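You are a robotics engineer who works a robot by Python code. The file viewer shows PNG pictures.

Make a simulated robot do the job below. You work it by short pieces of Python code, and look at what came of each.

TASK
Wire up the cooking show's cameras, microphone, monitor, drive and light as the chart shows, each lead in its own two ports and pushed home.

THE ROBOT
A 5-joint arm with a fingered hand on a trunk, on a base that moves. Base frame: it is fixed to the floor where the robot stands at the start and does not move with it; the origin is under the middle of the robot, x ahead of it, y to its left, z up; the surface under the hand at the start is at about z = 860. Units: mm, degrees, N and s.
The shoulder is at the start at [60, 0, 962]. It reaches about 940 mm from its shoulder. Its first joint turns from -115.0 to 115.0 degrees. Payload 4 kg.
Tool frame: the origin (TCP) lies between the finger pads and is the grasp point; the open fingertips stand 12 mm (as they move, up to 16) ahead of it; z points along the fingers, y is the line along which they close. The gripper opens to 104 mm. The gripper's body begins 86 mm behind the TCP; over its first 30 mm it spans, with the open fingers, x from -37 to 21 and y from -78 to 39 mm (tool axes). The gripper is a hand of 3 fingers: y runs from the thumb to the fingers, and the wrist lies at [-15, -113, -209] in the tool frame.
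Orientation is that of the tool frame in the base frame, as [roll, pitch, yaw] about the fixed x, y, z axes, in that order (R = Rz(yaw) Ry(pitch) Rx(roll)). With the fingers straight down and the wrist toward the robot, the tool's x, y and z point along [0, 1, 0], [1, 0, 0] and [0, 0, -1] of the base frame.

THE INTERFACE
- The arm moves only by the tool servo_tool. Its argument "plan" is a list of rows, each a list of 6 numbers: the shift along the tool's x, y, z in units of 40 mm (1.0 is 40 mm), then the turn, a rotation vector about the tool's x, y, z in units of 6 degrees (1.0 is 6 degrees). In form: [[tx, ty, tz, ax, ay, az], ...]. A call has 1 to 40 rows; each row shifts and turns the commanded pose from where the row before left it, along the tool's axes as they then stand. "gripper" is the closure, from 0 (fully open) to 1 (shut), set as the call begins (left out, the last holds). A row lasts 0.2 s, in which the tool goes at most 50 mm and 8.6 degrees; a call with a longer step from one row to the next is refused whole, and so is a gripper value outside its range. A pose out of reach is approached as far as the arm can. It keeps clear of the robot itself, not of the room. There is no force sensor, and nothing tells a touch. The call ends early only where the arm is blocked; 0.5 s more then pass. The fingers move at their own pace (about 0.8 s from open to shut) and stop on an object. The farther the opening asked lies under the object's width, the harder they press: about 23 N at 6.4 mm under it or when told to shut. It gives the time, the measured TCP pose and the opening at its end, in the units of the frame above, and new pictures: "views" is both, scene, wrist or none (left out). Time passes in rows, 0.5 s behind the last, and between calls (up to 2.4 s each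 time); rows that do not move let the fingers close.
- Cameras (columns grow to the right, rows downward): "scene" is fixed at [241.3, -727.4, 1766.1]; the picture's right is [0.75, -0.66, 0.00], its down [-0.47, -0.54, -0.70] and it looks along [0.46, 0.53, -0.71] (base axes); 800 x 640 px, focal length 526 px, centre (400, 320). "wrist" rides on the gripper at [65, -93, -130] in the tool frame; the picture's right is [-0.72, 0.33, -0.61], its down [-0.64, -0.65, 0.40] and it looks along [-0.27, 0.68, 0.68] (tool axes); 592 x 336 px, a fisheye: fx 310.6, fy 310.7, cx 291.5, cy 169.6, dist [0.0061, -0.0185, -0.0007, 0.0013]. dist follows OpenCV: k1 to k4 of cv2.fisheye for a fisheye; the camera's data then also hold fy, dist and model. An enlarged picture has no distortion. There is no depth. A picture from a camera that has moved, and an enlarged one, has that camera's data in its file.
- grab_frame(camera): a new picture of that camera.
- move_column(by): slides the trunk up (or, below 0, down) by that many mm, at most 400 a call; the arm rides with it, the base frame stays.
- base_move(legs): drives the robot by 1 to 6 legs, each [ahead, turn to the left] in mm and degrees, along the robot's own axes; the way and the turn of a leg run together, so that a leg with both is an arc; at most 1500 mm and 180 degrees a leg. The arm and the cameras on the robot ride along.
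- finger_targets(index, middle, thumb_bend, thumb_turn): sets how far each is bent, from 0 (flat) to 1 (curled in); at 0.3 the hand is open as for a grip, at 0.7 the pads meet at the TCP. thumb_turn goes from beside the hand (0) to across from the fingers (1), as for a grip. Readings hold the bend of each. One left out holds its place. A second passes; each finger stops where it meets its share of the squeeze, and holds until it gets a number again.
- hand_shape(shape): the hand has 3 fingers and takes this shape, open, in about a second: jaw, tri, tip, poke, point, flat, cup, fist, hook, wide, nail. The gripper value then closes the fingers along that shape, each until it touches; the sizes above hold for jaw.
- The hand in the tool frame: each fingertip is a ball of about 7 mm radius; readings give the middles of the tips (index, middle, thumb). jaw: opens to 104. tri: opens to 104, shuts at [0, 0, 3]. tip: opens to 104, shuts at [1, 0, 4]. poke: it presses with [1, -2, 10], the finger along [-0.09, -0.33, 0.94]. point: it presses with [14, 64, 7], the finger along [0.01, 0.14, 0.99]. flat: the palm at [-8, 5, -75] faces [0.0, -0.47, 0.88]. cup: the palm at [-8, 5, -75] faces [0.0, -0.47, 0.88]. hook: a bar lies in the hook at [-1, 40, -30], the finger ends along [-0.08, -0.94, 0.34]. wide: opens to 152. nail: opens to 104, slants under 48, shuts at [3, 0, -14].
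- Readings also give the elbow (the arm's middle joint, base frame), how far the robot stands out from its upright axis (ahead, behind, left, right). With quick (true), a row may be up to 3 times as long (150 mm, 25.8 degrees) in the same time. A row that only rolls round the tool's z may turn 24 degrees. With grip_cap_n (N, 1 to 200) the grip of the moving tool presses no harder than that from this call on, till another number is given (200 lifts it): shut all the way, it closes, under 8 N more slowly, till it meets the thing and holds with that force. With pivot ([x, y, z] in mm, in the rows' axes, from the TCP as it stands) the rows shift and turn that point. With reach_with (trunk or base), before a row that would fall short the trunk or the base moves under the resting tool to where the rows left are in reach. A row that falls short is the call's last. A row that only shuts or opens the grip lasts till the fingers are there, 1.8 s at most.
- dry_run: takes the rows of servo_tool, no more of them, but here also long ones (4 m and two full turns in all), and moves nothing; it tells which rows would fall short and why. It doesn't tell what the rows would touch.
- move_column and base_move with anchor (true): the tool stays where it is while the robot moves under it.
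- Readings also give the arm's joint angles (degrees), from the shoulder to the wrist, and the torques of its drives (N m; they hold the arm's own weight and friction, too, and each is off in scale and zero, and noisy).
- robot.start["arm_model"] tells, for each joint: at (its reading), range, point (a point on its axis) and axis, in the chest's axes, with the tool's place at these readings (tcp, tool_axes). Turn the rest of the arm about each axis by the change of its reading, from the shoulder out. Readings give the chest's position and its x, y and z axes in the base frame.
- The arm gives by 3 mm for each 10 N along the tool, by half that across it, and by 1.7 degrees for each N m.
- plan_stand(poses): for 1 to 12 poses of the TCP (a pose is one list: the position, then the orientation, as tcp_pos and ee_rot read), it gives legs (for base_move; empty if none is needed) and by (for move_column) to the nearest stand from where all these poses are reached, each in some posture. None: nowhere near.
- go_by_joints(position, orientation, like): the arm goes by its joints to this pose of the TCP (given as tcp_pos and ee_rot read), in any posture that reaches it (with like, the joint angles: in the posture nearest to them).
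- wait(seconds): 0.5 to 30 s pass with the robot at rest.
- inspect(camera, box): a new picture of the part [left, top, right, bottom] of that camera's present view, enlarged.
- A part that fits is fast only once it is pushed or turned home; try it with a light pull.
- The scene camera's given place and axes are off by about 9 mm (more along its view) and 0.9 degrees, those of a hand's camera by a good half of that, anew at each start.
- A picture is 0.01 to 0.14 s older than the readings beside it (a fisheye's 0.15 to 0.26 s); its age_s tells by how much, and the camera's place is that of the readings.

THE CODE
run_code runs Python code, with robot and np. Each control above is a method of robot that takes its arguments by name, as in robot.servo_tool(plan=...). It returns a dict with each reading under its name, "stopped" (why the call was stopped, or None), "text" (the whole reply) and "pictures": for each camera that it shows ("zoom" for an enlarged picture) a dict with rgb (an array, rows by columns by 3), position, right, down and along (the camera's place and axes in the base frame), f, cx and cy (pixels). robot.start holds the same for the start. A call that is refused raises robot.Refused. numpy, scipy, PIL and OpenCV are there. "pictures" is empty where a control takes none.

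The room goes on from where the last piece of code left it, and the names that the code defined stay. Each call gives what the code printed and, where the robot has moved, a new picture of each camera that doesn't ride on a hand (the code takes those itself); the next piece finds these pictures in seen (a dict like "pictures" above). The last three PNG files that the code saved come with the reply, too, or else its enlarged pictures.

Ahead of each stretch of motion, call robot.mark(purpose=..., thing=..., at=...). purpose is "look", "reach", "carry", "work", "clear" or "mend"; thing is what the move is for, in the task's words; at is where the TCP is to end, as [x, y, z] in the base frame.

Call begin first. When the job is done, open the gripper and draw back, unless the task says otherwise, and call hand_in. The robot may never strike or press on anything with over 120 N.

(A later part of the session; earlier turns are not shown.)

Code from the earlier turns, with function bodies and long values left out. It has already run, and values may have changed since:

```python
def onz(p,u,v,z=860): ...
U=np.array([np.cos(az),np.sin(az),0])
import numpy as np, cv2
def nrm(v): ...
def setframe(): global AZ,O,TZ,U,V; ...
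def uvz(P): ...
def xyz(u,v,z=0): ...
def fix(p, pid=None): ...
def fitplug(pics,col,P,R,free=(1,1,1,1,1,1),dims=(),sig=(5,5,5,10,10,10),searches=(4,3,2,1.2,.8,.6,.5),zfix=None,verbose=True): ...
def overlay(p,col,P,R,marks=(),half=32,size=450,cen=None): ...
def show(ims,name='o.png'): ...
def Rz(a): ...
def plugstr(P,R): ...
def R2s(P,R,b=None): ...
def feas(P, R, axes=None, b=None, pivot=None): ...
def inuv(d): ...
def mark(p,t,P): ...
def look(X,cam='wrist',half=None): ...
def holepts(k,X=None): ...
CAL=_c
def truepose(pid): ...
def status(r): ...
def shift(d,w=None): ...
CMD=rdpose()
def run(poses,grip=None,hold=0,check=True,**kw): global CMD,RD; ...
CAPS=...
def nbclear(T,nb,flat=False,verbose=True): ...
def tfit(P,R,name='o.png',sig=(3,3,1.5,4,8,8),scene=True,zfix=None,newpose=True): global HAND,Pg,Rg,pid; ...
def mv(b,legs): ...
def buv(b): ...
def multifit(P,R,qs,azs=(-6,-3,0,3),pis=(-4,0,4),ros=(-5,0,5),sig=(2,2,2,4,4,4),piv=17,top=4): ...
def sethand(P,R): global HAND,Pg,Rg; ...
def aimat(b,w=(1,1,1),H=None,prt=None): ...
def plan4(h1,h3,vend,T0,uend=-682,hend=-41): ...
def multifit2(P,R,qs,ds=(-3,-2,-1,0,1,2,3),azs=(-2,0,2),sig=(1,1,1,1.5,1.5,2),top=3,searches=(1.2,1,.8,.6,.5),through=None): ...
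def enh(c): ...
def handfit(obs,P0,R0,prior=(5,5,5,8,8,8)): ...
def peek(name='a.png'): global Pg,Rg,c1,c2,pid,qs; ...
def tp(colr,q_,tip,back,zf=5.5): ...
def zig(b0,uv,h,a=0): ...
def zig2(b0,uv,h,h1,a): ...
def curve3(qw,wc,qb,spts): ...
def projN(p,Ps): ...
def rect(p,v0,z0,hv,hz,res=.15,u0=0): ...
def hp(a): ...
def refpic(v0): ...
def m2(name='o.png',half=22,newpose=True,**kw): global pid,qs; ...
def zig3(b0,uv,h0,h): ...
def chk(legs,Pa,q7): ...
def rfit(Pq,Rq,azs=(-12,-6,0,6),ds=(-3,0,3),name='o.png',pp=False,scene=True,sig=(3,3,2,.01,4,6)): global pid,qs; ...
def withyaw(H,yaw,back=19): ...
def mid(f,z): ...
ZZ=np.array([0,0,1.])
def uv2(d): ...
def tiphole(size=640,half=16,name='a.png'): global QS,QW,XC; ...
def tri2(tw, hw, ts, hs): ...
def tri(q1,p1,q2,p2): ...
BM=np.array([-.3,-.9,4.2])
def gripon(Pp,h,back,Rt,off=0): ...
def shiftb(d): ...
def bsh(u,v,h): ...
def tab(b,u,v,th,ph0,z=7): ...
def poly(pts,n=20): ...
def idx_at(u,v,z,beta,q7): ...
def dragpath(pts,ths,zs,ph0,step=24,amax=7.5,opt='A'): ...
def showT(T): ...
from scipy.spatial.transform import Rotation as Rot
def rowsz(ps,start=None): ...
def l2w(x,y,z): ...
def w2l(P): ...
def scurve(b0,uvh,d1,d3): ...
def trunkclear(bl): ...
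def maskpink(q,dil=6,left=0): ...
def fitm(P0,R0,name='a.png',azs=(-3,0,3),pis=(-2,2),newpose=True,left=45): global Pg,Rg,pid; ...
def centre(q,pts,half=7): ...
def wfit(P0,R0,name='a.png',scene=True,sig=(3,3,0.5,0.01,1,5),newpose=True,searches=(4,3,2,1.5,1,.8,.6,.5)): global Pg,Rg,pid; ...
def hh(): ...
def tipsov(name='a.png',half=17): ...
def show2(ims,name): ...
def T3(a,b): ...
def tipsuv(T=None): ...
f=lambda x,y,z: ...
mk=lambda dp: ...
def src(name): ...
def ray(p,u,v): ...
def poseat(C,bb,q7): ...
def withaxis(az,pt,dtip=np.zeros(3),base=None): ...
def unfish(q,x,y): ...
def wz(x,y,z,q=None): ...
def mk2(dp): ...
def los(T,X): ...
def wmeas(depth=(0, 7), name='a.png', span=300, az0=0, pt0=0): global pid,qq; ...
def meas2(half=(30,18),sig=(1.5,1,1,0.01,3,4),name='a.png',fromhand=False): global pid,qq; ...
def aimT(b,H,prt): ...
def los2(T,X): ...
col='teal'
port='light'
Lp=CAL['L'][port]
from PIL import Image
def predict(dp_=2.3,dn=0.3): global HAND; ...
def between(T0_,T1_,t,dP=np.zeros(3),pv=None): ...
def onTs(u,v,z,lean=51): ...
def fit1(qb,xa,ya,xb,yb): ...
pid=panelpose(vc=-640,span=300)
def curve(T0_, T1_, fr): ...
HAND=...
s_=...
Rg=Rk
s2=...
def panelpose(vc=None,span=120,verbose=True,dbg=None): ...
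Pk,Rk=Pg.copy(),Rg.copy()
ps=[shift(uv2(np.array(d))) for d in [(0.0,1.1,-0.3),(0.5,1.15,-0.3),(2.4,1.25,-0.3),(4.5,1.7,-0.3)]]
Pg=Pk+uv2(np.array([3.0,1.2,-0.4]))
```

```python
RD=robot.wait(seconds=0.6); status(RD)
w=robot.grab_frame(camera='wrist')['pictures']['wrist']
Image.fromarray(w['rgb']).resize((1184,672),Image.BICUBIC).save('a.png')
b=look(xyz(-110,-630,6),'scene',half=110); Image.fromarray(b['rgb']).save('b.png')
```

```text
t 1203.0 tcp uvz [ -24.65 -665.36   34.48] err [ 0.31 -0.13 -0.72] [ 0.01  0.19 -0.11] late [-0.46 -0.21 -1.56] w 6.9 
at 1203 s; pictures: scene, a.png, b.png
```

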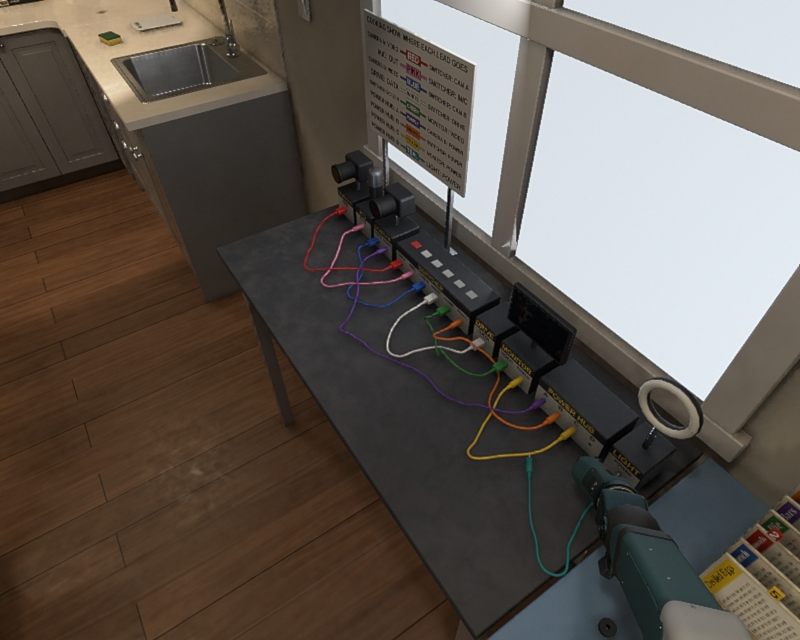

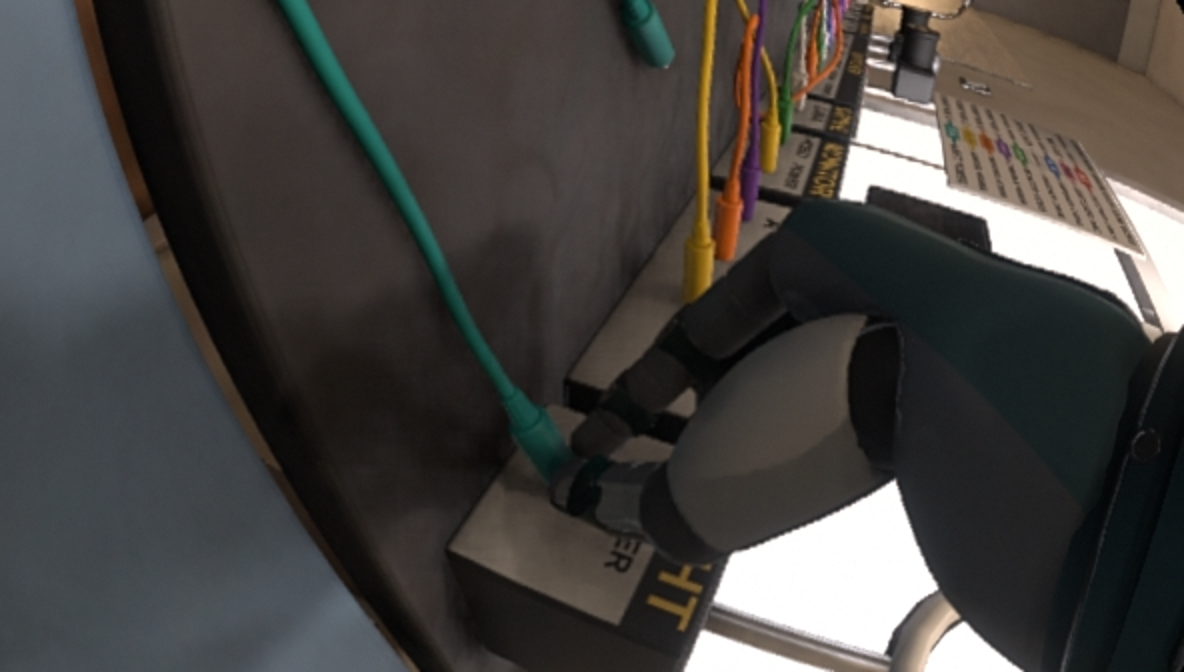

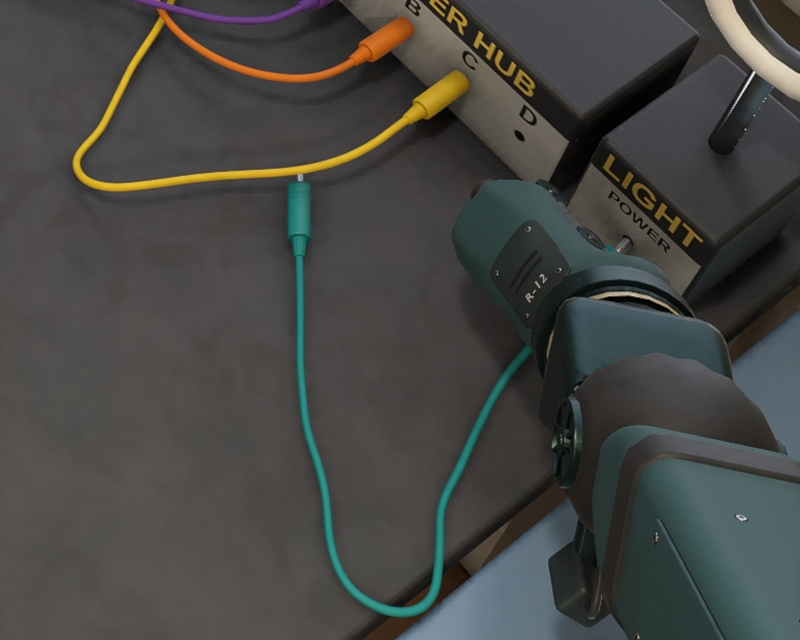

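```python
pid=panelpose(span=300)
qq=[fix(look(Lp-22*U-8*ZZ,half=50),pid),fix(look(Lp-10*U,'scene',half=9))]
best=None
for pt in (20,26,32):
    R0=Rz(AZ-3)@Rot.from_euler('y',-pt,degrees=True).as_matrix(); P0=Lp-8.5*R0[:,0]
    P,R=fitplug(qq,col,P0,R0,sig=(1,.5,.5,.01,6,6),searches=(4,3,2,1.5,1,.8,.6,.5))[:2]; print(plugstr(P,R),'TIP',inuv(P+9*R[:,0]-Lp))
    if pt==26: best=(P,R)
Pg,Rg=best
show([overlay(qq[0],col,Pg,Rg,half=30,size=600,marks=[holepts(port)]),overlay(qq[1],col,Pg,Rg,half=18,size=600,marks=[holepts(port)])],'a.png')
```

```text
panel pose 397 6 patches, dp [ 0.22 -1.23  1.37] [-0.01 -0.01  0.  ] rms 0.96 | ports: pose 397 0 ports, dp [0. 0. 0. 0. 0. 0.] max res 0.0
 panel pose 398 21 patches, dp [ 0.14 -1.26  1.42] [-0.09 -0.   -0.04] rms 0.57 | ports: pose 398 0 ports, dp [0. 0. 0. 0. 0. 0.] max res 0.0
 fit teal n [61, 3] inl [55, 2] med [0.05, 0.03] d [ 1.69 -1.8  -1.81  0.   -6.2   6.12] sd [0.17 0.18 0.21 1.24 1.02]
uvz [  -6.48 -667.3    28.73] az 3.8 pitch 26.1 roll -2.4 TIP [1.57 0.67 1.38]
 fit teal n [64, 3] inl [61, 1] med [0.06, 0.32] d [ 2.11 -0.77 -0.87  0.    2.77  7.98] sd [0.21 0.26 0.33 1.98 1.49]
uvz [  -5.1  -665.86   26.99] az 5.7 pitch 23.0 roll -3.3 TIP [ 3.13  2.4  -0.79]
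 fit teal n [58, 4] inl [56, 3] med [0.08, 0.08] d [-0.59  0.42 -0.16  0.    4.83  4.49] sd [0.18 0.15 0.19 1.27 1.01]
uvz [  -6.93 -665.49   25.22] az 2.0 pitch 27.1 roll -2.2 TIP [ 1.06  2.24 -1.98]
at 1203 s; pictures: a.png
```

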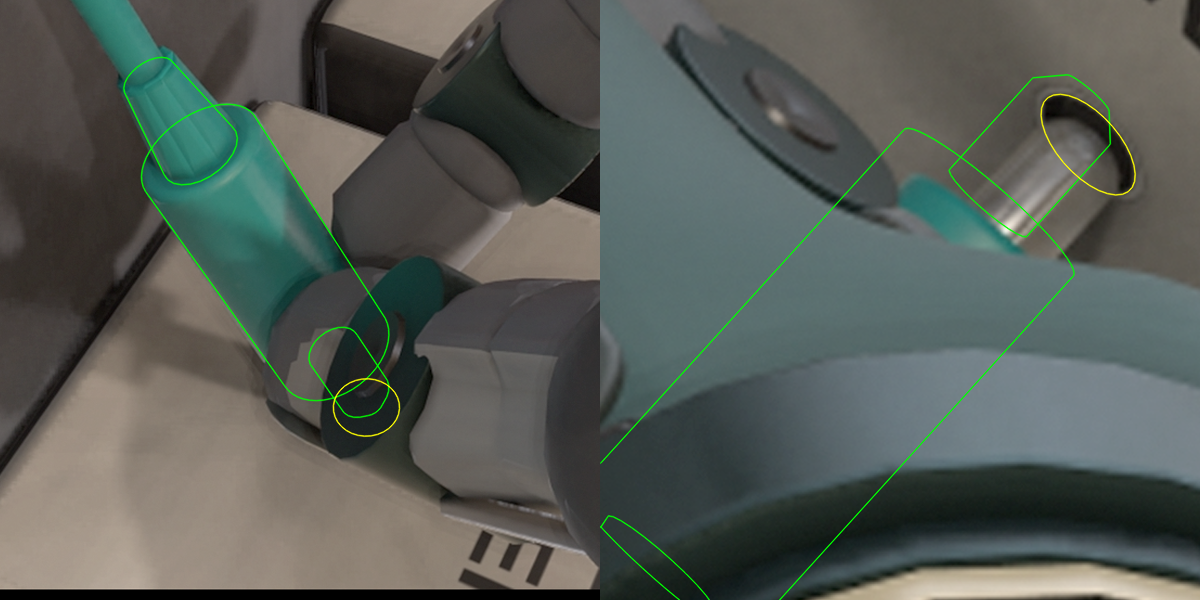

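```python
X=Lp-0.4*ZZ
for az0 in (-3,1):
    R0=Rz(AZ+az0)@Rot.from_euler('y',-26,degrees=True).as_matrix(); P0=X-9.0*R0[:,0]
    P,R=fitplug(qq,col,P0,R0,sig=(.4,2,2,.01,6,6),searches=(3,2,1.5,1,.8,.6,.5),through=X)[:2]; print(plugstr(P,R),'TIP',inuv(P+9*R[:,0]-Lp))
Pg,Rg=P,R
show([overlay(qq[0],col,Pg,Rg,half=30,size=600,marks=[holepts(port)]),overlay(qq[1],col,Pg,Rg,half=18,size=600,marks=[holepts(port)])],'a.png')
```

```text
fit teal n [57, 3] inl [49, 2] med [0.11, 0.18] d [-0.33  0.02 -1.92  0.   -4.73  0.47] sd [0.31 0.17 0.2  0.64 0.52]
uvz [  -8.1  -666.87   26.17] az -2.5 pitch 30.7 roll -0.2 TIP [-0.38  0.24 -0.53]
 fit teal n [51, 8] inl [45, 7] med [0.12, 0.03] d [ 0.68 -1.79  2.    0.    5.06  3.99] sd [0.1  0.09 0.13 0.48 0.4 ]
uvz [  -7.83 -668.32   27.82] az 5.3 pitch 20.9 roll -1.6 TIP [ 0.53 -0.11 -0.27]
at 1203 s; pictures: a.png
```

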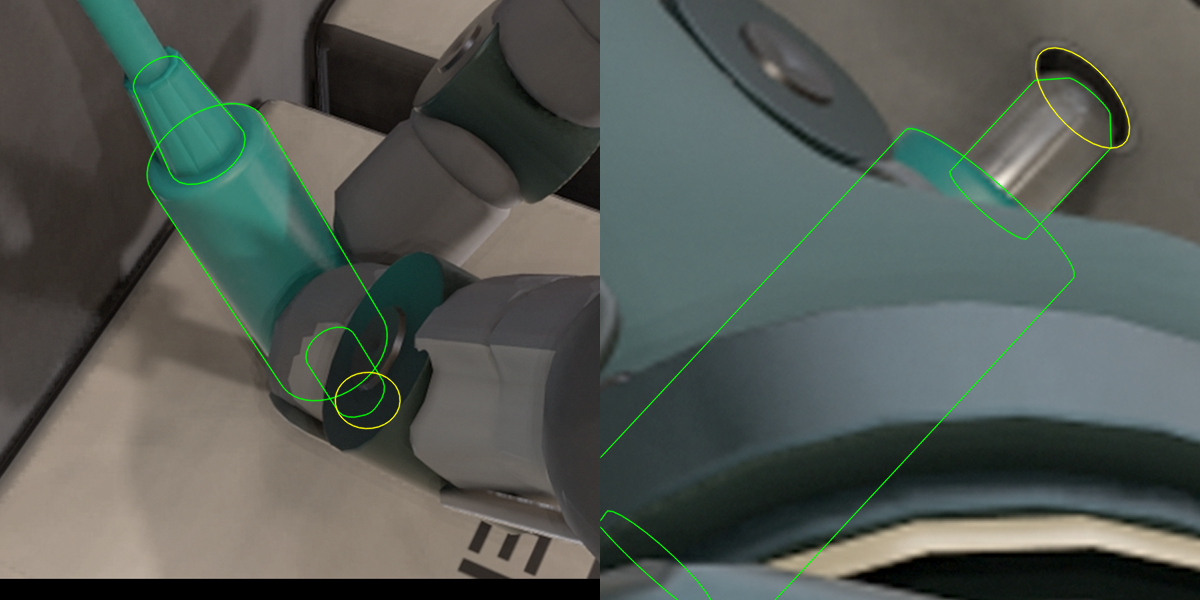

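```python
X=Lp-0.4*ZZ
R0=Rz(AZ+2)@Rot.from_euler('y',-24,degrees=True).as_matrix(); P0=X-8.7*R0[:,0]
Pg,Rg=fitplug(qq,col,P0,R0,sig=(.4,2,2,.01,2,2),searches=(1.5,1,.8,.6,.5),through=X)[:2]; print(plugstr(Pg,Rg),'TIP',inuv(Pg+9*Rg[:,0]-Lp))
show([overlay(qq[0],col,Pg,Rg,half=30,size=600,marks=[holepts(port)]),overlay(qq[1],col,Pg,Rg,half=18,size=600,marks=[holepts(port)])],'a.png')
def handfor(L,yaw=0,back=17,h_=-1.0,y0=0.):
    d=np.array([-np.cos(np.radians(L))*np.cos(np.radians(yaw)),np.sin(np.radians(yaw)),np.sin(np.radians(L))*np.cos(np.radians(yaw))])
    n=nrm(np.cross(d,[0,1,0])); n=n*np.sign(n[0]); up=-n; lf=np.cross(up,d)
    return np.array([0.7,y0,3.4])+h_*n+back*d,np.stack([d,lf,up],1)
def gripfor(Pp,Rp,H):
    R=Rp@H[1].T; P=Pp-R@H[0]
    return feas(P,R,axes=[Rp[:,0]],pivot=H[0])
def boxclear(T):
    m=[]
    for n,a,b_,r in CAPS:
        for t in np.linspace(0,1,6):
            p=uvz(T[0]+T[1]@((1-t)*np.array(a,float)+t*np.array(b_,float)))
            m.append((round(float(np.hypot(max(0,-p[0]),max(0,p[2]-72))-r),1),n))
    return min(m)
for L in (30,36,42,48):
    H=handfor(L); T=gripfor(Pg,Rg,H); T2_=gripfor(Lp-11*U,Rz(AZ),H)
    print(L,'grip',uvz(T[0]).round(1),np.round(R2s(*T)[:2],1),'y',inuv(T[1][:,1]),boxclear(T),nbclear(T,'hubC')['table'],'cam',uvz(T[0]+T[1]@np.array([65,-93,-130.])).round(0),'| level',np.round(R2s(*T2_)[:2],1),inuv(T2_[1][:,1]),los2(T2_,Lp),'cam',uvz(T2_[0]+T2_[1]@np.array([65,-93,-130.])).round(0))
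print(np.round(R2s(*CMD),1))
```

```text
fit teal n [54, 6] inl [41, 4] med [0.08, 0.17] d [ 0.22 -0.04 -0.44  0.   -1.27  0.53] sd [0.17 0.17 0.21 0.63 0.49]
uvz [  -7.69 -667.61   27.35] az 2.6 pitch 25.3 roll -0.2 TIP [ 0.43  0.2  -0.1 ]
30 grip [ -25.  -668.3   21.7] [ 61.7 -68.9] y [-0.03  1.   -0.03] (13.2, 'th1') (np.float64(11.4), 'idx1') cam [-166. -765.   45.] | level [ 33.4 -60.5] [ 0.    0.96 -0.29] [ 19. -14.] cam [-150. -733.  137.]
36 grip [ -25.3 -668.4   21.4] [ 67.7 -71.4] y [-0.05  1.    0.01] (13.1, 'th1') (np.float64(10.9), 'th1') cam [-166. -768.   26.] | level [ 40.4 -62.3] [-0.    0.98 -0.22] [30. 14.] cam [-158. -743.  119.]
42 grip [ -25.5 -668.5   21.1] [ 73.7 -73.8] y [-0.07  1.    0.05] (13.0, 'th1') (np.float64(10.5), 'th1') cam [-164. -770.    7.] | level [ 47.6 -63.8] [-0.    0.99 -0.15] [41. 43.] cam [-165. -751.   99.]
48 grip [ -25.7 -668.6   20.8] [ 79.7 -76.1] y [-0.08  0.99  0.08] (12.9, 'th1') (np.float64(10.1), 'th1') cam [-161. -771.  -12.] | level [ 55.1 -64.7] [ 0.    1.   -0.06] [51. 72.] cam [-170. -758.   78.]
[ 53.8 -67.5   0.   35.1]
at 1203 s; pictures: a.png
```

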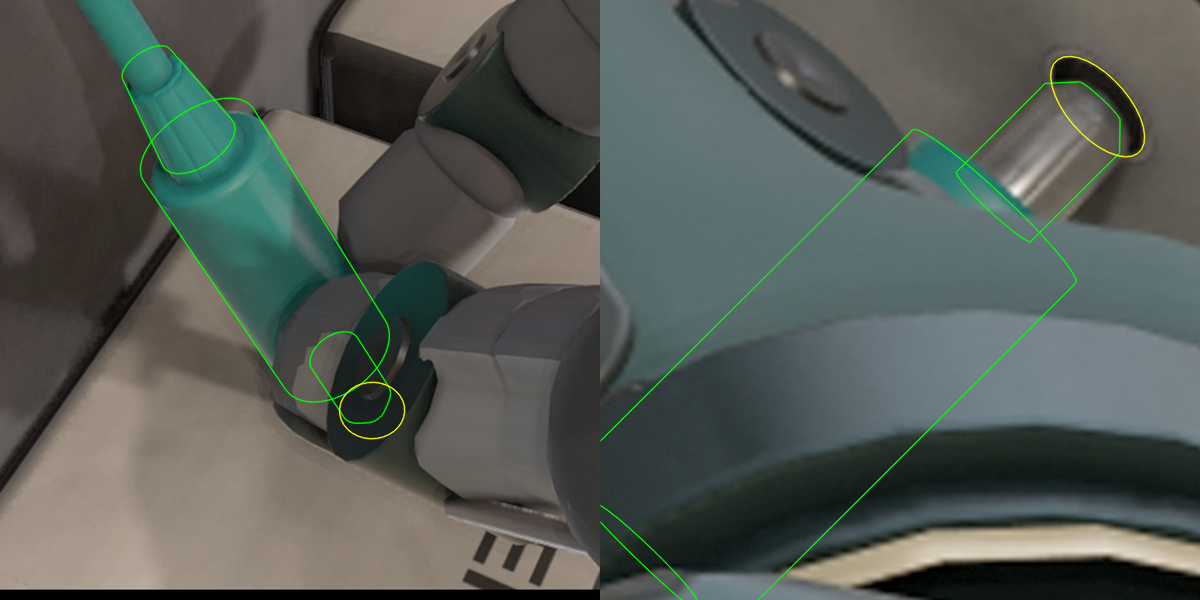

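```python
qwf=fix(w,pid); qb=fix(b)
pts=[]
for z in (0,-20,-40,-60,-80,-110):
    a1=[uvz(wz(x,y,z,qwf))[:2].round(0) for x,y in [(78,0),(150,245),(275,485)]]
    a2=[uvz(onz(qb,x,y,TZ+z))[:2].round(0) for x,y in [(385,638),(480,558),(545,503)]]
    print(z,a1,a2)
```

```text
0 [array([-163., -733.]), array([-128., -734.]), array([ -73., -734.])] [array([-220., -730.]), array([-159., -729.]), array([-116., -729.])]
-20 [array([-163., -726.]), array([-119., -727.]), array([ -51., -727.])] [array([-212., -728.]), array([-150., -727.]), array([-106., -727.])]
-40 [array([-163., -718.]), array([-109., -720.]), array([ -28., -720.])] [array([-204., -726.]), array([-141., -725.]), array([ -95., -724.])]
-60 [array([-162., -711.]), array([-100., -713.]), array([  -5., -713.])] [array([-196., -723.]), array([-132., -723.]), array([ -85., -722.])]
-80 [array([-162., -704.]), array([ -91., -705.]), array([  17., -706.])] [array([-188., -721.]), array([-122., -720.]), array([ -75., -720.])]
-110 [array([-162., -693.]), array([ -78., -695.]), array([  51., -695.])] [array([-176., -718.]), array([-109., -717.]), array([ -60., -717.])]
at 1203 s; pictures: none, as the robot has not moved
```

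```python
HG=handfor(38,yaw=0,back=17,h_=-1.0); TG=gripfor(Pg,Rg,HG); print(uvz(TG[0]),R2s(*TG),'cam',uvz(TG[0]+TG[1]@np.array([65,-93,-130.])))
ps=[between(CMD,TG,t,pv=BM,dP=dz*ZZ) for t,dz in [(.08,1.0),(.35,2.0),(.65,1.5),(.9,.4),(1,0)]]
print(rowsz(ps))
mark('mend','teal lead, plug hanging in the light',TG[0])
run(ps,grip=.80)
pid=panelpose(span=300)
qq=[fix(look(Lp-22*U-8*ZZ,half=50),pid),fix(look(Lp-10*U,'scene',half=9))]
P,R=fitplug(qq,col,Pg,Rg,sig=(.7,1,1,.01,4,4),searches=(3,2,1.5,1,.8,.6,.5))[:2]; print('TIP',inuv(P+9*R[:,0]-Lp)); sethand(P,R); print('hh',hh())
show([overlay(qq[0],col,P,R,half=30,size=600,marks=[holepts(port)]),overlay(qq[1],col,P,R,half=22,size=600,marks=[holepts(port)])],'a.png')
```

```text
[ -25.33 -668.46   21.34] (np.float64(69.701040077603), np.float64(-72.20732118557264), np.float64(3.3868888022737656e-07), np.float64(35.08302535134755)) cam [-165.38 -769.25   19.87]
(array([1.3, 4.5, 5. , 4.1, 1.7]), array([0.3, 2.9, 4.8, 4.7, 1.8]))
t 1204.4 tcp uvz [ -25.59 -668.9    18.75] err [-0.25 -0.44 -2.6 ] [-0.24  0.06  0.06] late [-0.23 -0.04 -2.89] w 21.1 
 panel pose 399 4 patches, dp [ 0.32 -1.47  2.63] [ 0.04 -0.02  0.01] rms 0.15 | ports: pose 399 0 ports, dp [0. 0. 0. 0. 0. 0.] max res 0.0
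 panel pose 400 13 patches, dp [ 0.64 -0.56  2.79] [ 0.01 -0.01 -0.07] rms 0.13 | ports: pose 400 0 ports, dp [0. 0. 0. 0. 0. 0.] max res 0.0
 fit teal n [40, 69] inl [34, 69] med [0.03, 0.06] d [-0.01 -1.49  3.27  0.    5.05  2.58] sd [0.07 0.03 0.05 0.3  0.23]
TIP [-0.16 -0.24  0.9 ]
uvz [  -8.56 -668.46   29.09] az 5.3 pitch 20.2 roll -1.2  in hand: lean 43.0 yaw 2.4 [-14.1   0.2  11.3]
 tips (back, y, above axis) [[14.5, 16.8, -4.3], [17.1, -18.0, -3.9]]
hh -4.384223050583567
at 1204 s; pictures: scene, a.png
```

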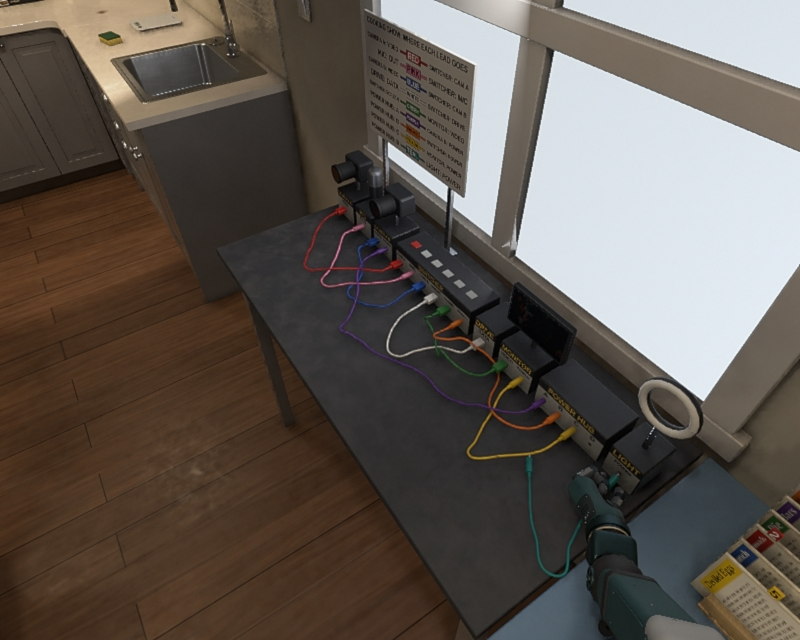

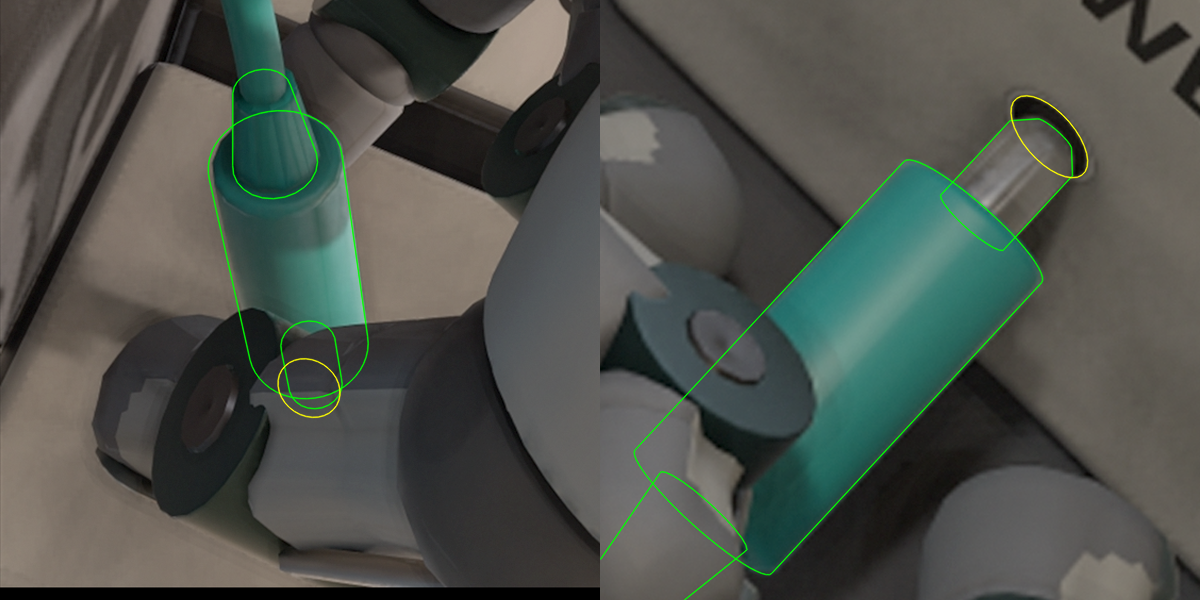

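```python
d=3.4*Rg[:,2]-1.0*Rg[:,0]-0.5*Rg[:,1]; print(inuv(d))
T=feas(CMD[0]+d,CMD[1],axes=[Rg[:,0]],pivot=BM)
run([T])
run([],grip=1.0,hold=3,grip_cap_n=9)
RD=robot.wait(seconds=0.5)
meas2(sig=(1.5,1.5,1.5,.01,5,4),half=(30,22))
```

```text
[-2.07 -0.62  2.86]
t 1205.0 tcp uvz [ -28.09 -668.22   22.51] err [-0.69  0.86 -1.69] [-0.21  0.04  0.07] late [ 0.04  0.35 -2.83] w 21.1 
t 1206.8 tcp uvz [ -28.3  -668.24   22.06] err [-0.9   0.85 -2.14] [-0.25  0.08  0.08] late [ 0.13  0.38 -2.77] w 7.0 
 panel pose 401 22 patches, dp [ 0.52 -2.29  1.25] [-0.07 -0.02  0.  ] rms 0.12 | ports: pose 401 0 ports, dp [0. 0. 0. 0. 0. 0.] max res 0.0
 fit teal n [42, 63] inl [34, 59] med [0.15, 0.1] d [-0.25 -0.26  0.2   0.    3.08  1.06] sd [0.09 0.04 0.09 0.53 0.24]
uvz [  -8.61 -668.46   28.42] az 6.3 pitch 17.1 roll -1.6  in hand: lean 46.2 yaw 3.2 [-13.1   1.   15. ]
 tips (back, y, above axis) [[17.3, 9.8, -2.9], [18.5, -13.5, -1.0]]
TIP [-0.07 -0.07 -0.23] hh -1.97 [0.24, -16.39, 1.32, -4.37, 0.07, -0.72, -0.12]
at 1207 s; pictures: scene, a.png
```

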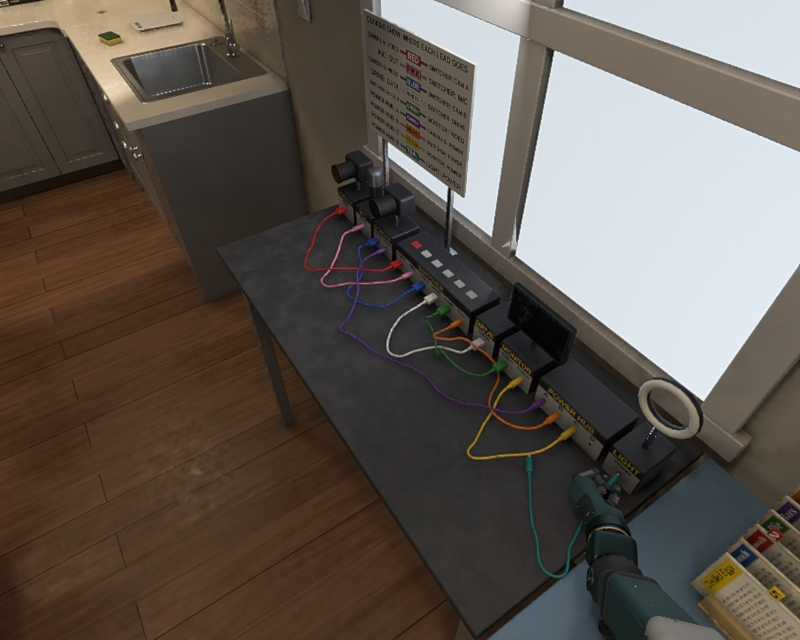

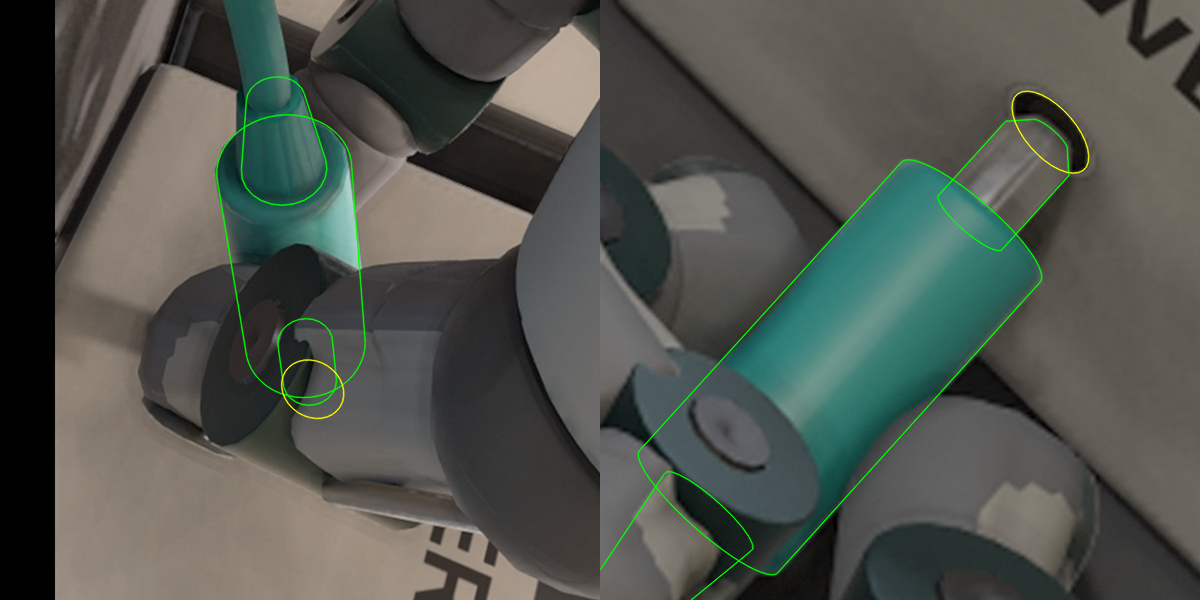

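```python
tipH=HAND[0]+9*HAND[1][:,0]; hH=HAND[1][:,0].copy()
e=Pg+9*Rg[:,0]-Lp; dt=-e-0.9*U
ps=[withaxis(6.3*(1-t),17.1*(1-t)-0.5*t,dt*min(1,t*3)) for t in (.15,.42,.7,.92,1)]
print(rowsz(ps),np.round(R2s(*ps[-1]),1),los2(ps[-1],Lp))
mark('work','teal lead, plug into the light',ps[-1][0])
run(ps); RD=robot.wait(seconds=0.5)
meas2(fromhand=True,sig=(1.5,1.5,1.5,.01,3,2))
```

```text
(array([2.8, 5. , 5.2, 4.1, 1.5]), array([1.7, 2.8, 2.6, 2.1, 0.8])) [ 56.4 -59.2   0.   34.9] [53. 73.]
t 1208.8 tcp uvz [ -29.47 -666.78   33.47] err [-0.08 -0.76  0.21] [-0.01 -0.14 -0.06] late [-0.67  0.68 -0.57] w 7.1 
 panel pose 402 10 patches, dp [ 0.74 -1.29  0.57] [ 0.04 -0.02  0.1 ] rms 0.14 | ports: pose 402 0 ports, dp [0. 0. 0. 0. 0. 0.] max res 0.0
 panel pose 403 26 patches, dp [ 0.59 -1.3   0.68] [-0.01 -0.03  0.04] rms 0.11 | ports: pose 403 0 ports, dp [0. 0. 0. 0. 0. 0.] max res 0.0
 fit teal n [44, 30] inl [37, 30] med [0.12, 0.1] d [-0.19 -0.41  0.09  0.   -0.19  1.16] sd [0.12 0.08 0.09 0.41 0.3 ]
uvz [  -9.22 -668.42   33.54] az 1.2 pitch -0.1 roll -1.2  in hand: lean 46.0 yaw 4.4 [-13.1   0.9  14.7]
 tips (back, y, above axis) [[17.2, 9.9, -2.5], [18.5, -13.4, -1.1]]
TIP [-0.24 -0.79  2.23] hh -2.07 [-0.14, -16.6, 1.27, -4.81, 0.06, -0.64, -0.1]
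at 1209 s; pictures: scene, a.png
```

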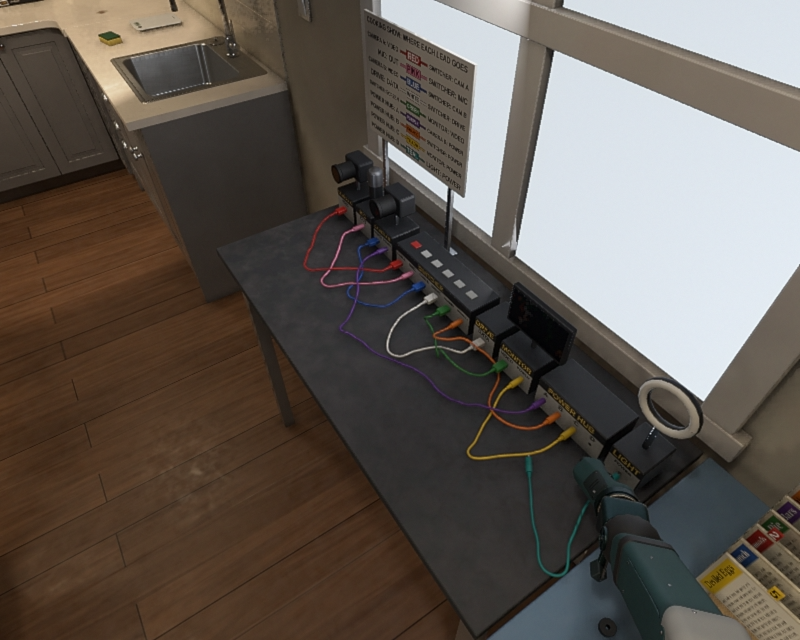

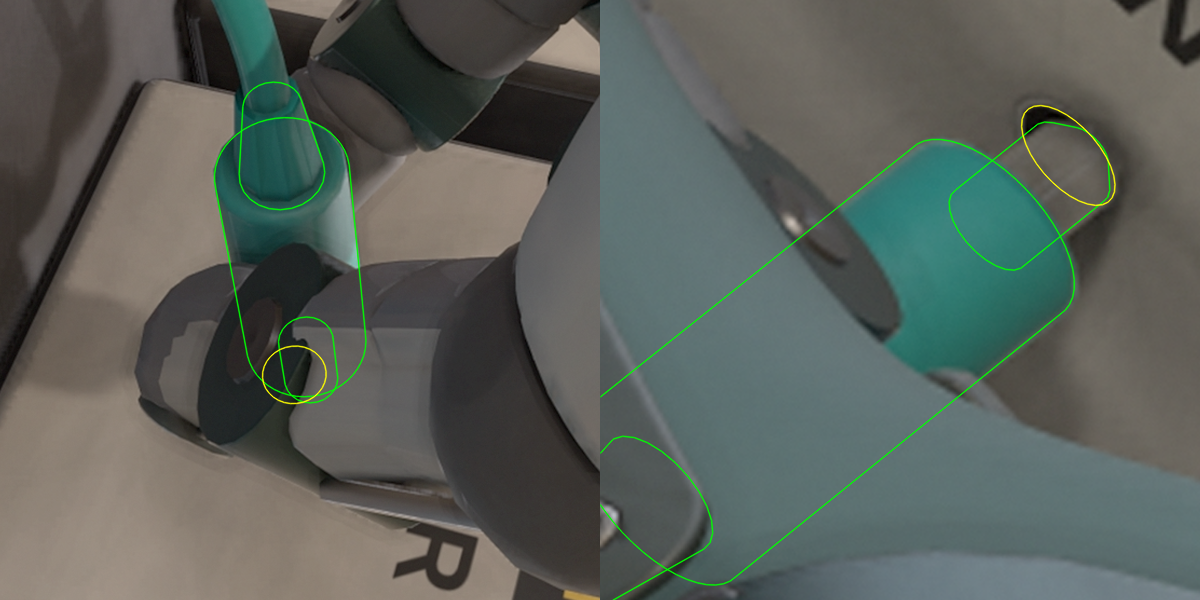

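```python
Pk=Pg.copy()
run([shift(uv2(np.array(d))) for d in [(-0.7,0.4,-1.0),(-0.7,0.9,-2.2)]]); RD=robot.wait(seconds=0.5)
Pg=Pk+uv2(np.array([-0.7,0.9,-2.2]))
meas2(sig=(1.5,1.5,1.5,.01,2,1))
```

```text
t 1210.0 tcp uvz [ -29.68 -665.78   29.38] err [ 0.42 -0.66 -1.68] [-0.19 -0.15  0.18] late [-0.88  0.37 -1.16] w 7.1 
 panel pose 404 2 patches, dp [-0.07 -1.25  1.86] [-0. -0. -0.] rms 0.04 | ports: pose 404 0 ports, dp [0. 0. 0. 0. 0. 0.] max res 0.0
 panel pose 405 26 patches, dp [ 0.6  -0.94  1.87] [ 0.01 -0.03 -0.05] rms 0.12 | ports: pose 405 0 ports, dp [0. 0. 0. 0. 0. 0.] max res 0.0
 fit teal n [45, 29] inl [37, 27] med [0.15, 0.1] d [ 0.35  0.5  -0.69  0.   -1.13 -0.46] sd [0.16 0.09 0.12 0.46 0.34]
uvz [  -9.59 -667.14   30.94] az 0.7 pitch 1.0 roll -1.2  in hand: lean 44.8 yaw 3.8 [-13.2   0.6  14.3]
 tips (back, y, above axis) [[17.1, 10.2, -2.5], [18.2, -13.1, -1.2]]
TIP [-0.61  0.41 -0.19] hh -2.09 [-0.26, -16.71, 1.33, -4.81, 0.06, -0.66, -0.09]
at 1211 s; pictures: scene, a.png
```

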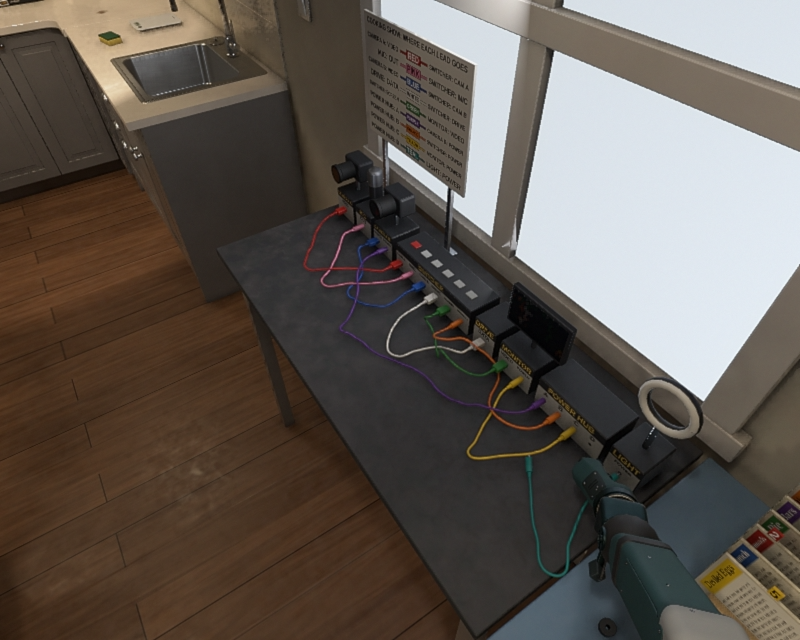

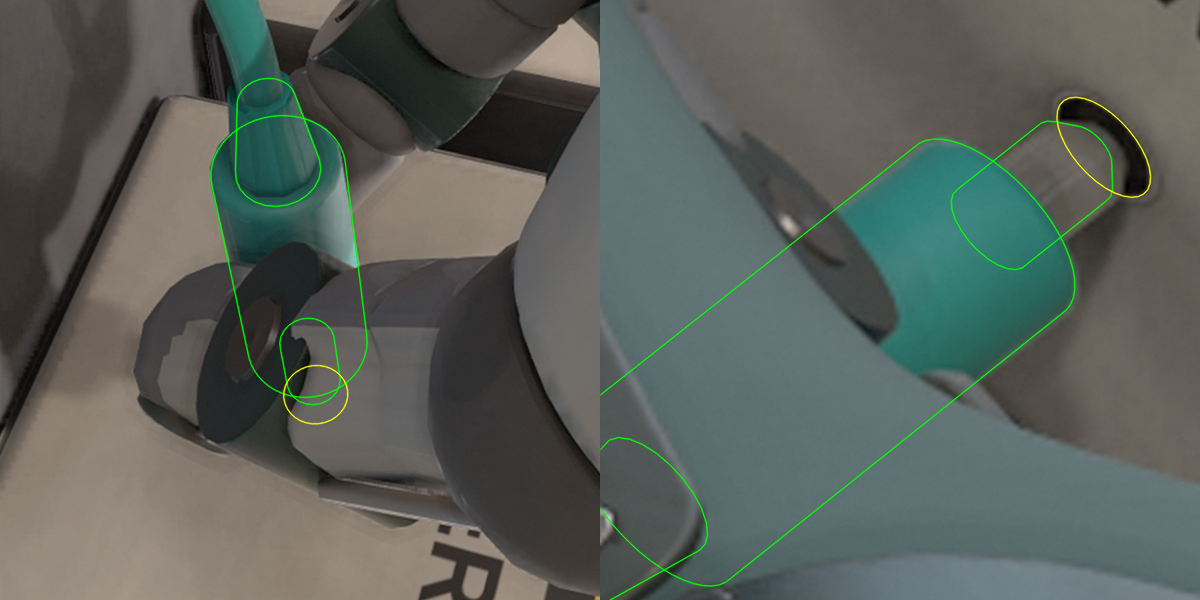

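```python
Pk=Pg.copy()
run([shift(uv2(np.array(d))) for d in [(1.5,-0.3,0.2),(3.5,-0.2,0.6),(5.5,0.2,1.0),(7.5,0.7,1.2)]],grip_cap_n=13); RD=robot.wait(seconds=0.5)
Pg=Pk+uv2(np.array([4,-0.3,0.3]))
meas2(sig=(2.5,1.5,1.5,.01,4,3))
```

```text
t 1211.8 tcp uvz [ -24.94 -663.94   31.77] err [-2.34  0.47 -0.48] [0.1  0.14 0.06] late [ 0.1  -0.38 -0.56] w 5.9 
 panel pose 406 27 patches, dp [ 0.23 -0.93  1.36] [-0.08 -0.03  0.  ] rms 0.12 | ports: pose 406 0 ports, dp [0. 0. 0. 0. 0. 0.] max res 0.0
 fit teal n [42, 23] inl [36, 21] med [0.1, 0.09] d [-1.04  1.83  1.3   0.    2.33 -4.55] sd [0.18 0.11 0.13 0.51 0.46]
uvz [  -6.71 -666.8    31.9 ] az -3.9 pitch -1.2 roll -1.2  in hand: lean 46.8 yaw -0.6 [-11.5  -0.5  13.4]
 tips (back, y, above axis) [[16.4, 9.2, -4.5], [16.6, -11.4, -2.3]]
TIP [2.25 0.04 0.41] hh -2.04 [2.16, -17.31, 1.09, -5.55, 0.08, -0.99, -0.19]
at 1212 s; pictures: scene, a.png
```

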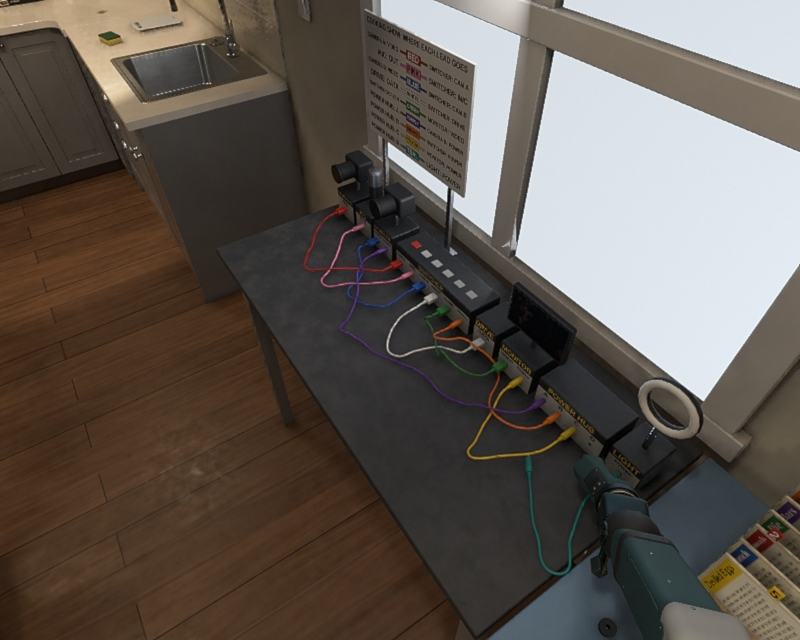

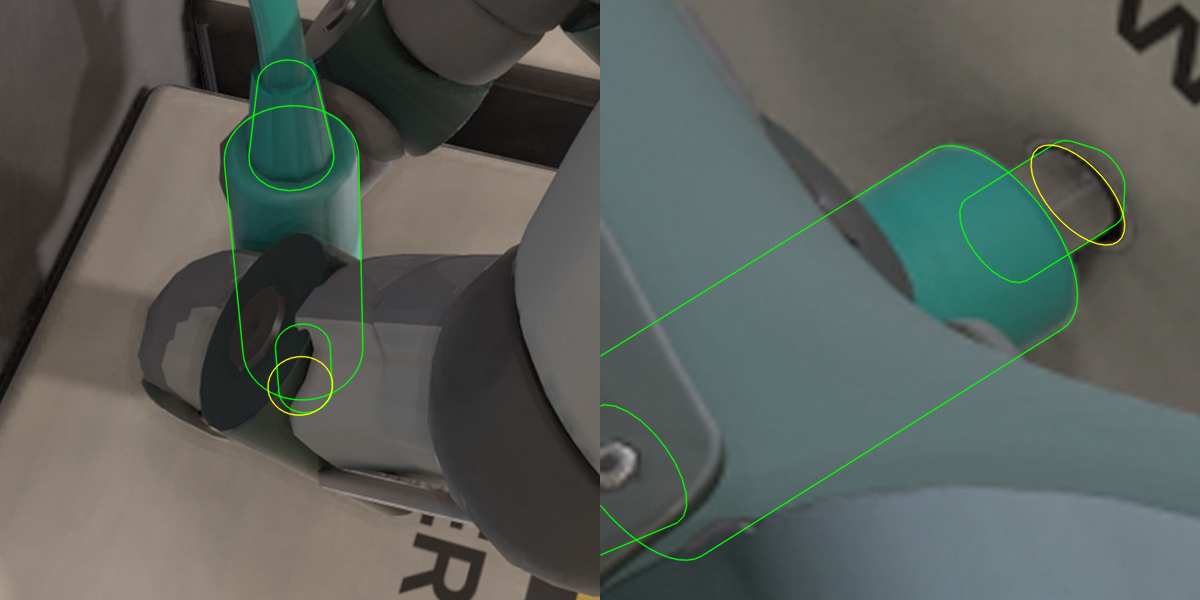

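```python
Pk=Pg.copy()
run([shift(uv2(np.array(d))) for d in [(0.6,-1.5,0),(2.5,-2.2,0),(5.0,-2.6,0)]]); RD=robot.wait(seconds=0.5)
Pg=Pk+uv2(np.array([2,-0.4,0])); Rg=Rz(AZ-1)
meas2(sig=(2.5,1.5,1.5,.01,4,3))
```

```text
t 1213.2 tcp uvz [ -21.23 -664.43   30.08] err [-3.63  2.57 -2.15] [-0.16  0.15  0.21] late [ 0.26  1.94 -1.16] w 6.8 
 panel pose 407 3 patches, dp [ 3.08 -1.74  1.53] [-0.    0.    0.05] rms 0.66 | ports: pose 407 0 ports, dp [0. 0. 0. 0. 0. 0.] max res 0.0
 panel pose 408 5 patches, dp [1.98 1.31 1.34] [ 0.01  0.01 -0.33] rms 0.82 | ports: pose 408 0 ports, dp [0. 0. 0. 0. 0. 0.] max res 0.0
 panel pose 409 24 patches, dp [ 0.38 -2.36  1.83] [-0.01 -0.03  0.05] rms 0.13 | ports: pose 409 0 ports, dp [0. 0. 0. 0. 0. 0.] max res 0.0
 fit teal n [44, 19] inl [38, 18] med [0.13, 0.07] d [-0.13 -0.55 -0.63  0.   -0.76  1.01] sd [0.16 0.11 0.12 0.48 0.42]
uvz [  -4.85 -667.49   31.47] az 0.0 pitch 0.8 roll -0.0  in hand: lean 44.8 yaw 3.0 [-10.8   0.2  11.5]
 tips (back, y, above axis) [[14.2, 8.5, -4.8], [16.9, -10.9, -1.9]]
TIP [ 4.13 -0.04  0.29] hh -2.36 [7.53, -18.3, 1.25, -6.83, 0.08, -1.49, -0.35]
at 1214 s; pictures: scene, a.png
```

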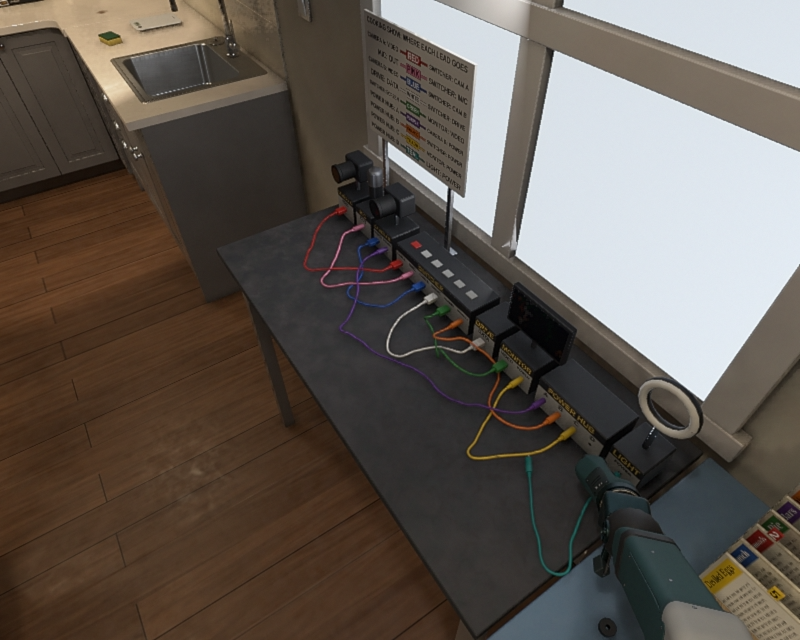

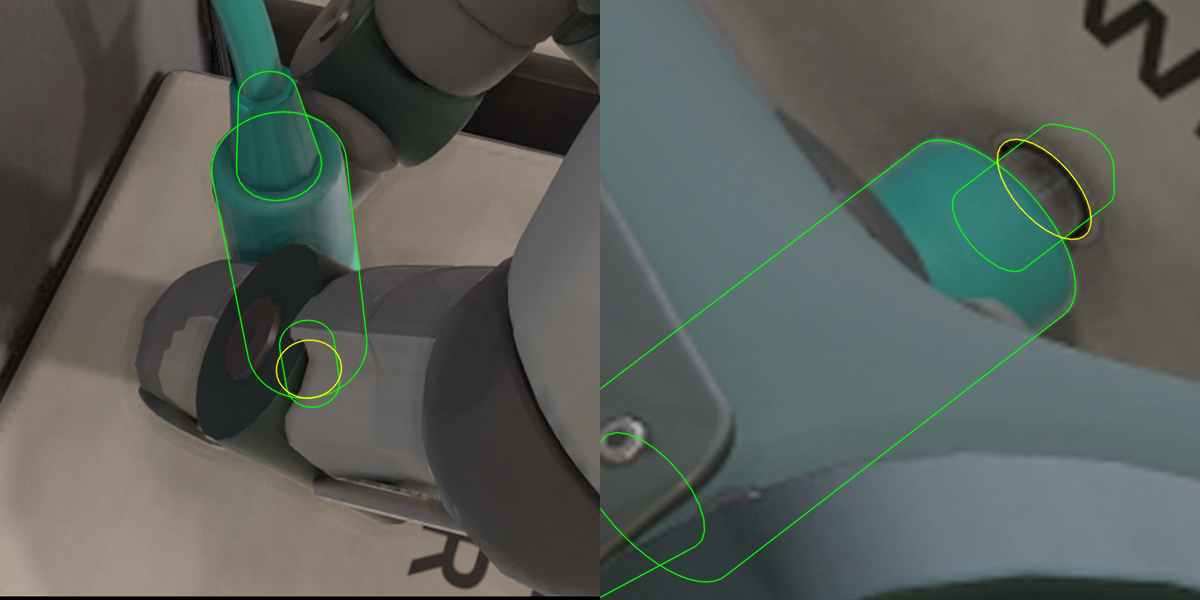

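```python
Pp=Lp+(uvz(Pg)[0]-uvz(Lp)[0])*U
TG=gripfor(Pp,Rz(AZ),handfor(49,yaw=1,back=19.5,h_=0.0)); print(uvz(TG[0]),np.round(R2s(*TG),1),inuv(TG[0]-CMD[0]))
ps=[between(CMD,TG,t,pv=BM) for t in (.5,1)]
print(rowsz(ps))
run(ps,grip=.79); RD=robot.wait(seconds=0.5)
meas2(sig=(1.5,1,1,.01,3,3))
```

```text
[ -26.46 -667.35   34.06] [ 57.6 -63.4   0.   34.9] [-8.86 -0.35  1.83]
(array([2., 2.]), array([4.5, 4.5]))
t 1214.6 tcp uvz [ -26.71 -666.8    32.24] err [-0.25  0.54 -1.81] [ 0.2  -0.01 -0.14] late [-0.56 -1.16 -0.79] w 21.3 
 panel pose 410 25 patches, dp [-0.06 -1.19  1.99] [-0.02 -0.02  0.04] rms 0.12 | ports: pose 410 0 ports, dp [0. 0. 0. 0. 0. 0.] max res 0.0
 fit teal n [61, 37] inl [48, 30] med [0.17, 0.14] d [ 0.06 -0.83  1.45  0.    2.82  2.79] sd [0.14 0.09 0.06 0.26 0.36]
uvz [  -4.84 -667.59   32.18] az 2.8 pitch -2.1 roll 0.0  in hand: lean 51.0 yaw 3.9 [-12.7   0.3  17.9]
 tips (back, y, above axis) [[18.1, 18.1, -1.4], [20.4, -19.5, -1.3]]
TIP [4.13 0.29 0.56] hh -1.31 [-0.38, -16.3, 1.34, -4.71, 0.07, -0.6, -0.09]
at 1215 s; pictures: scene, a.png
```

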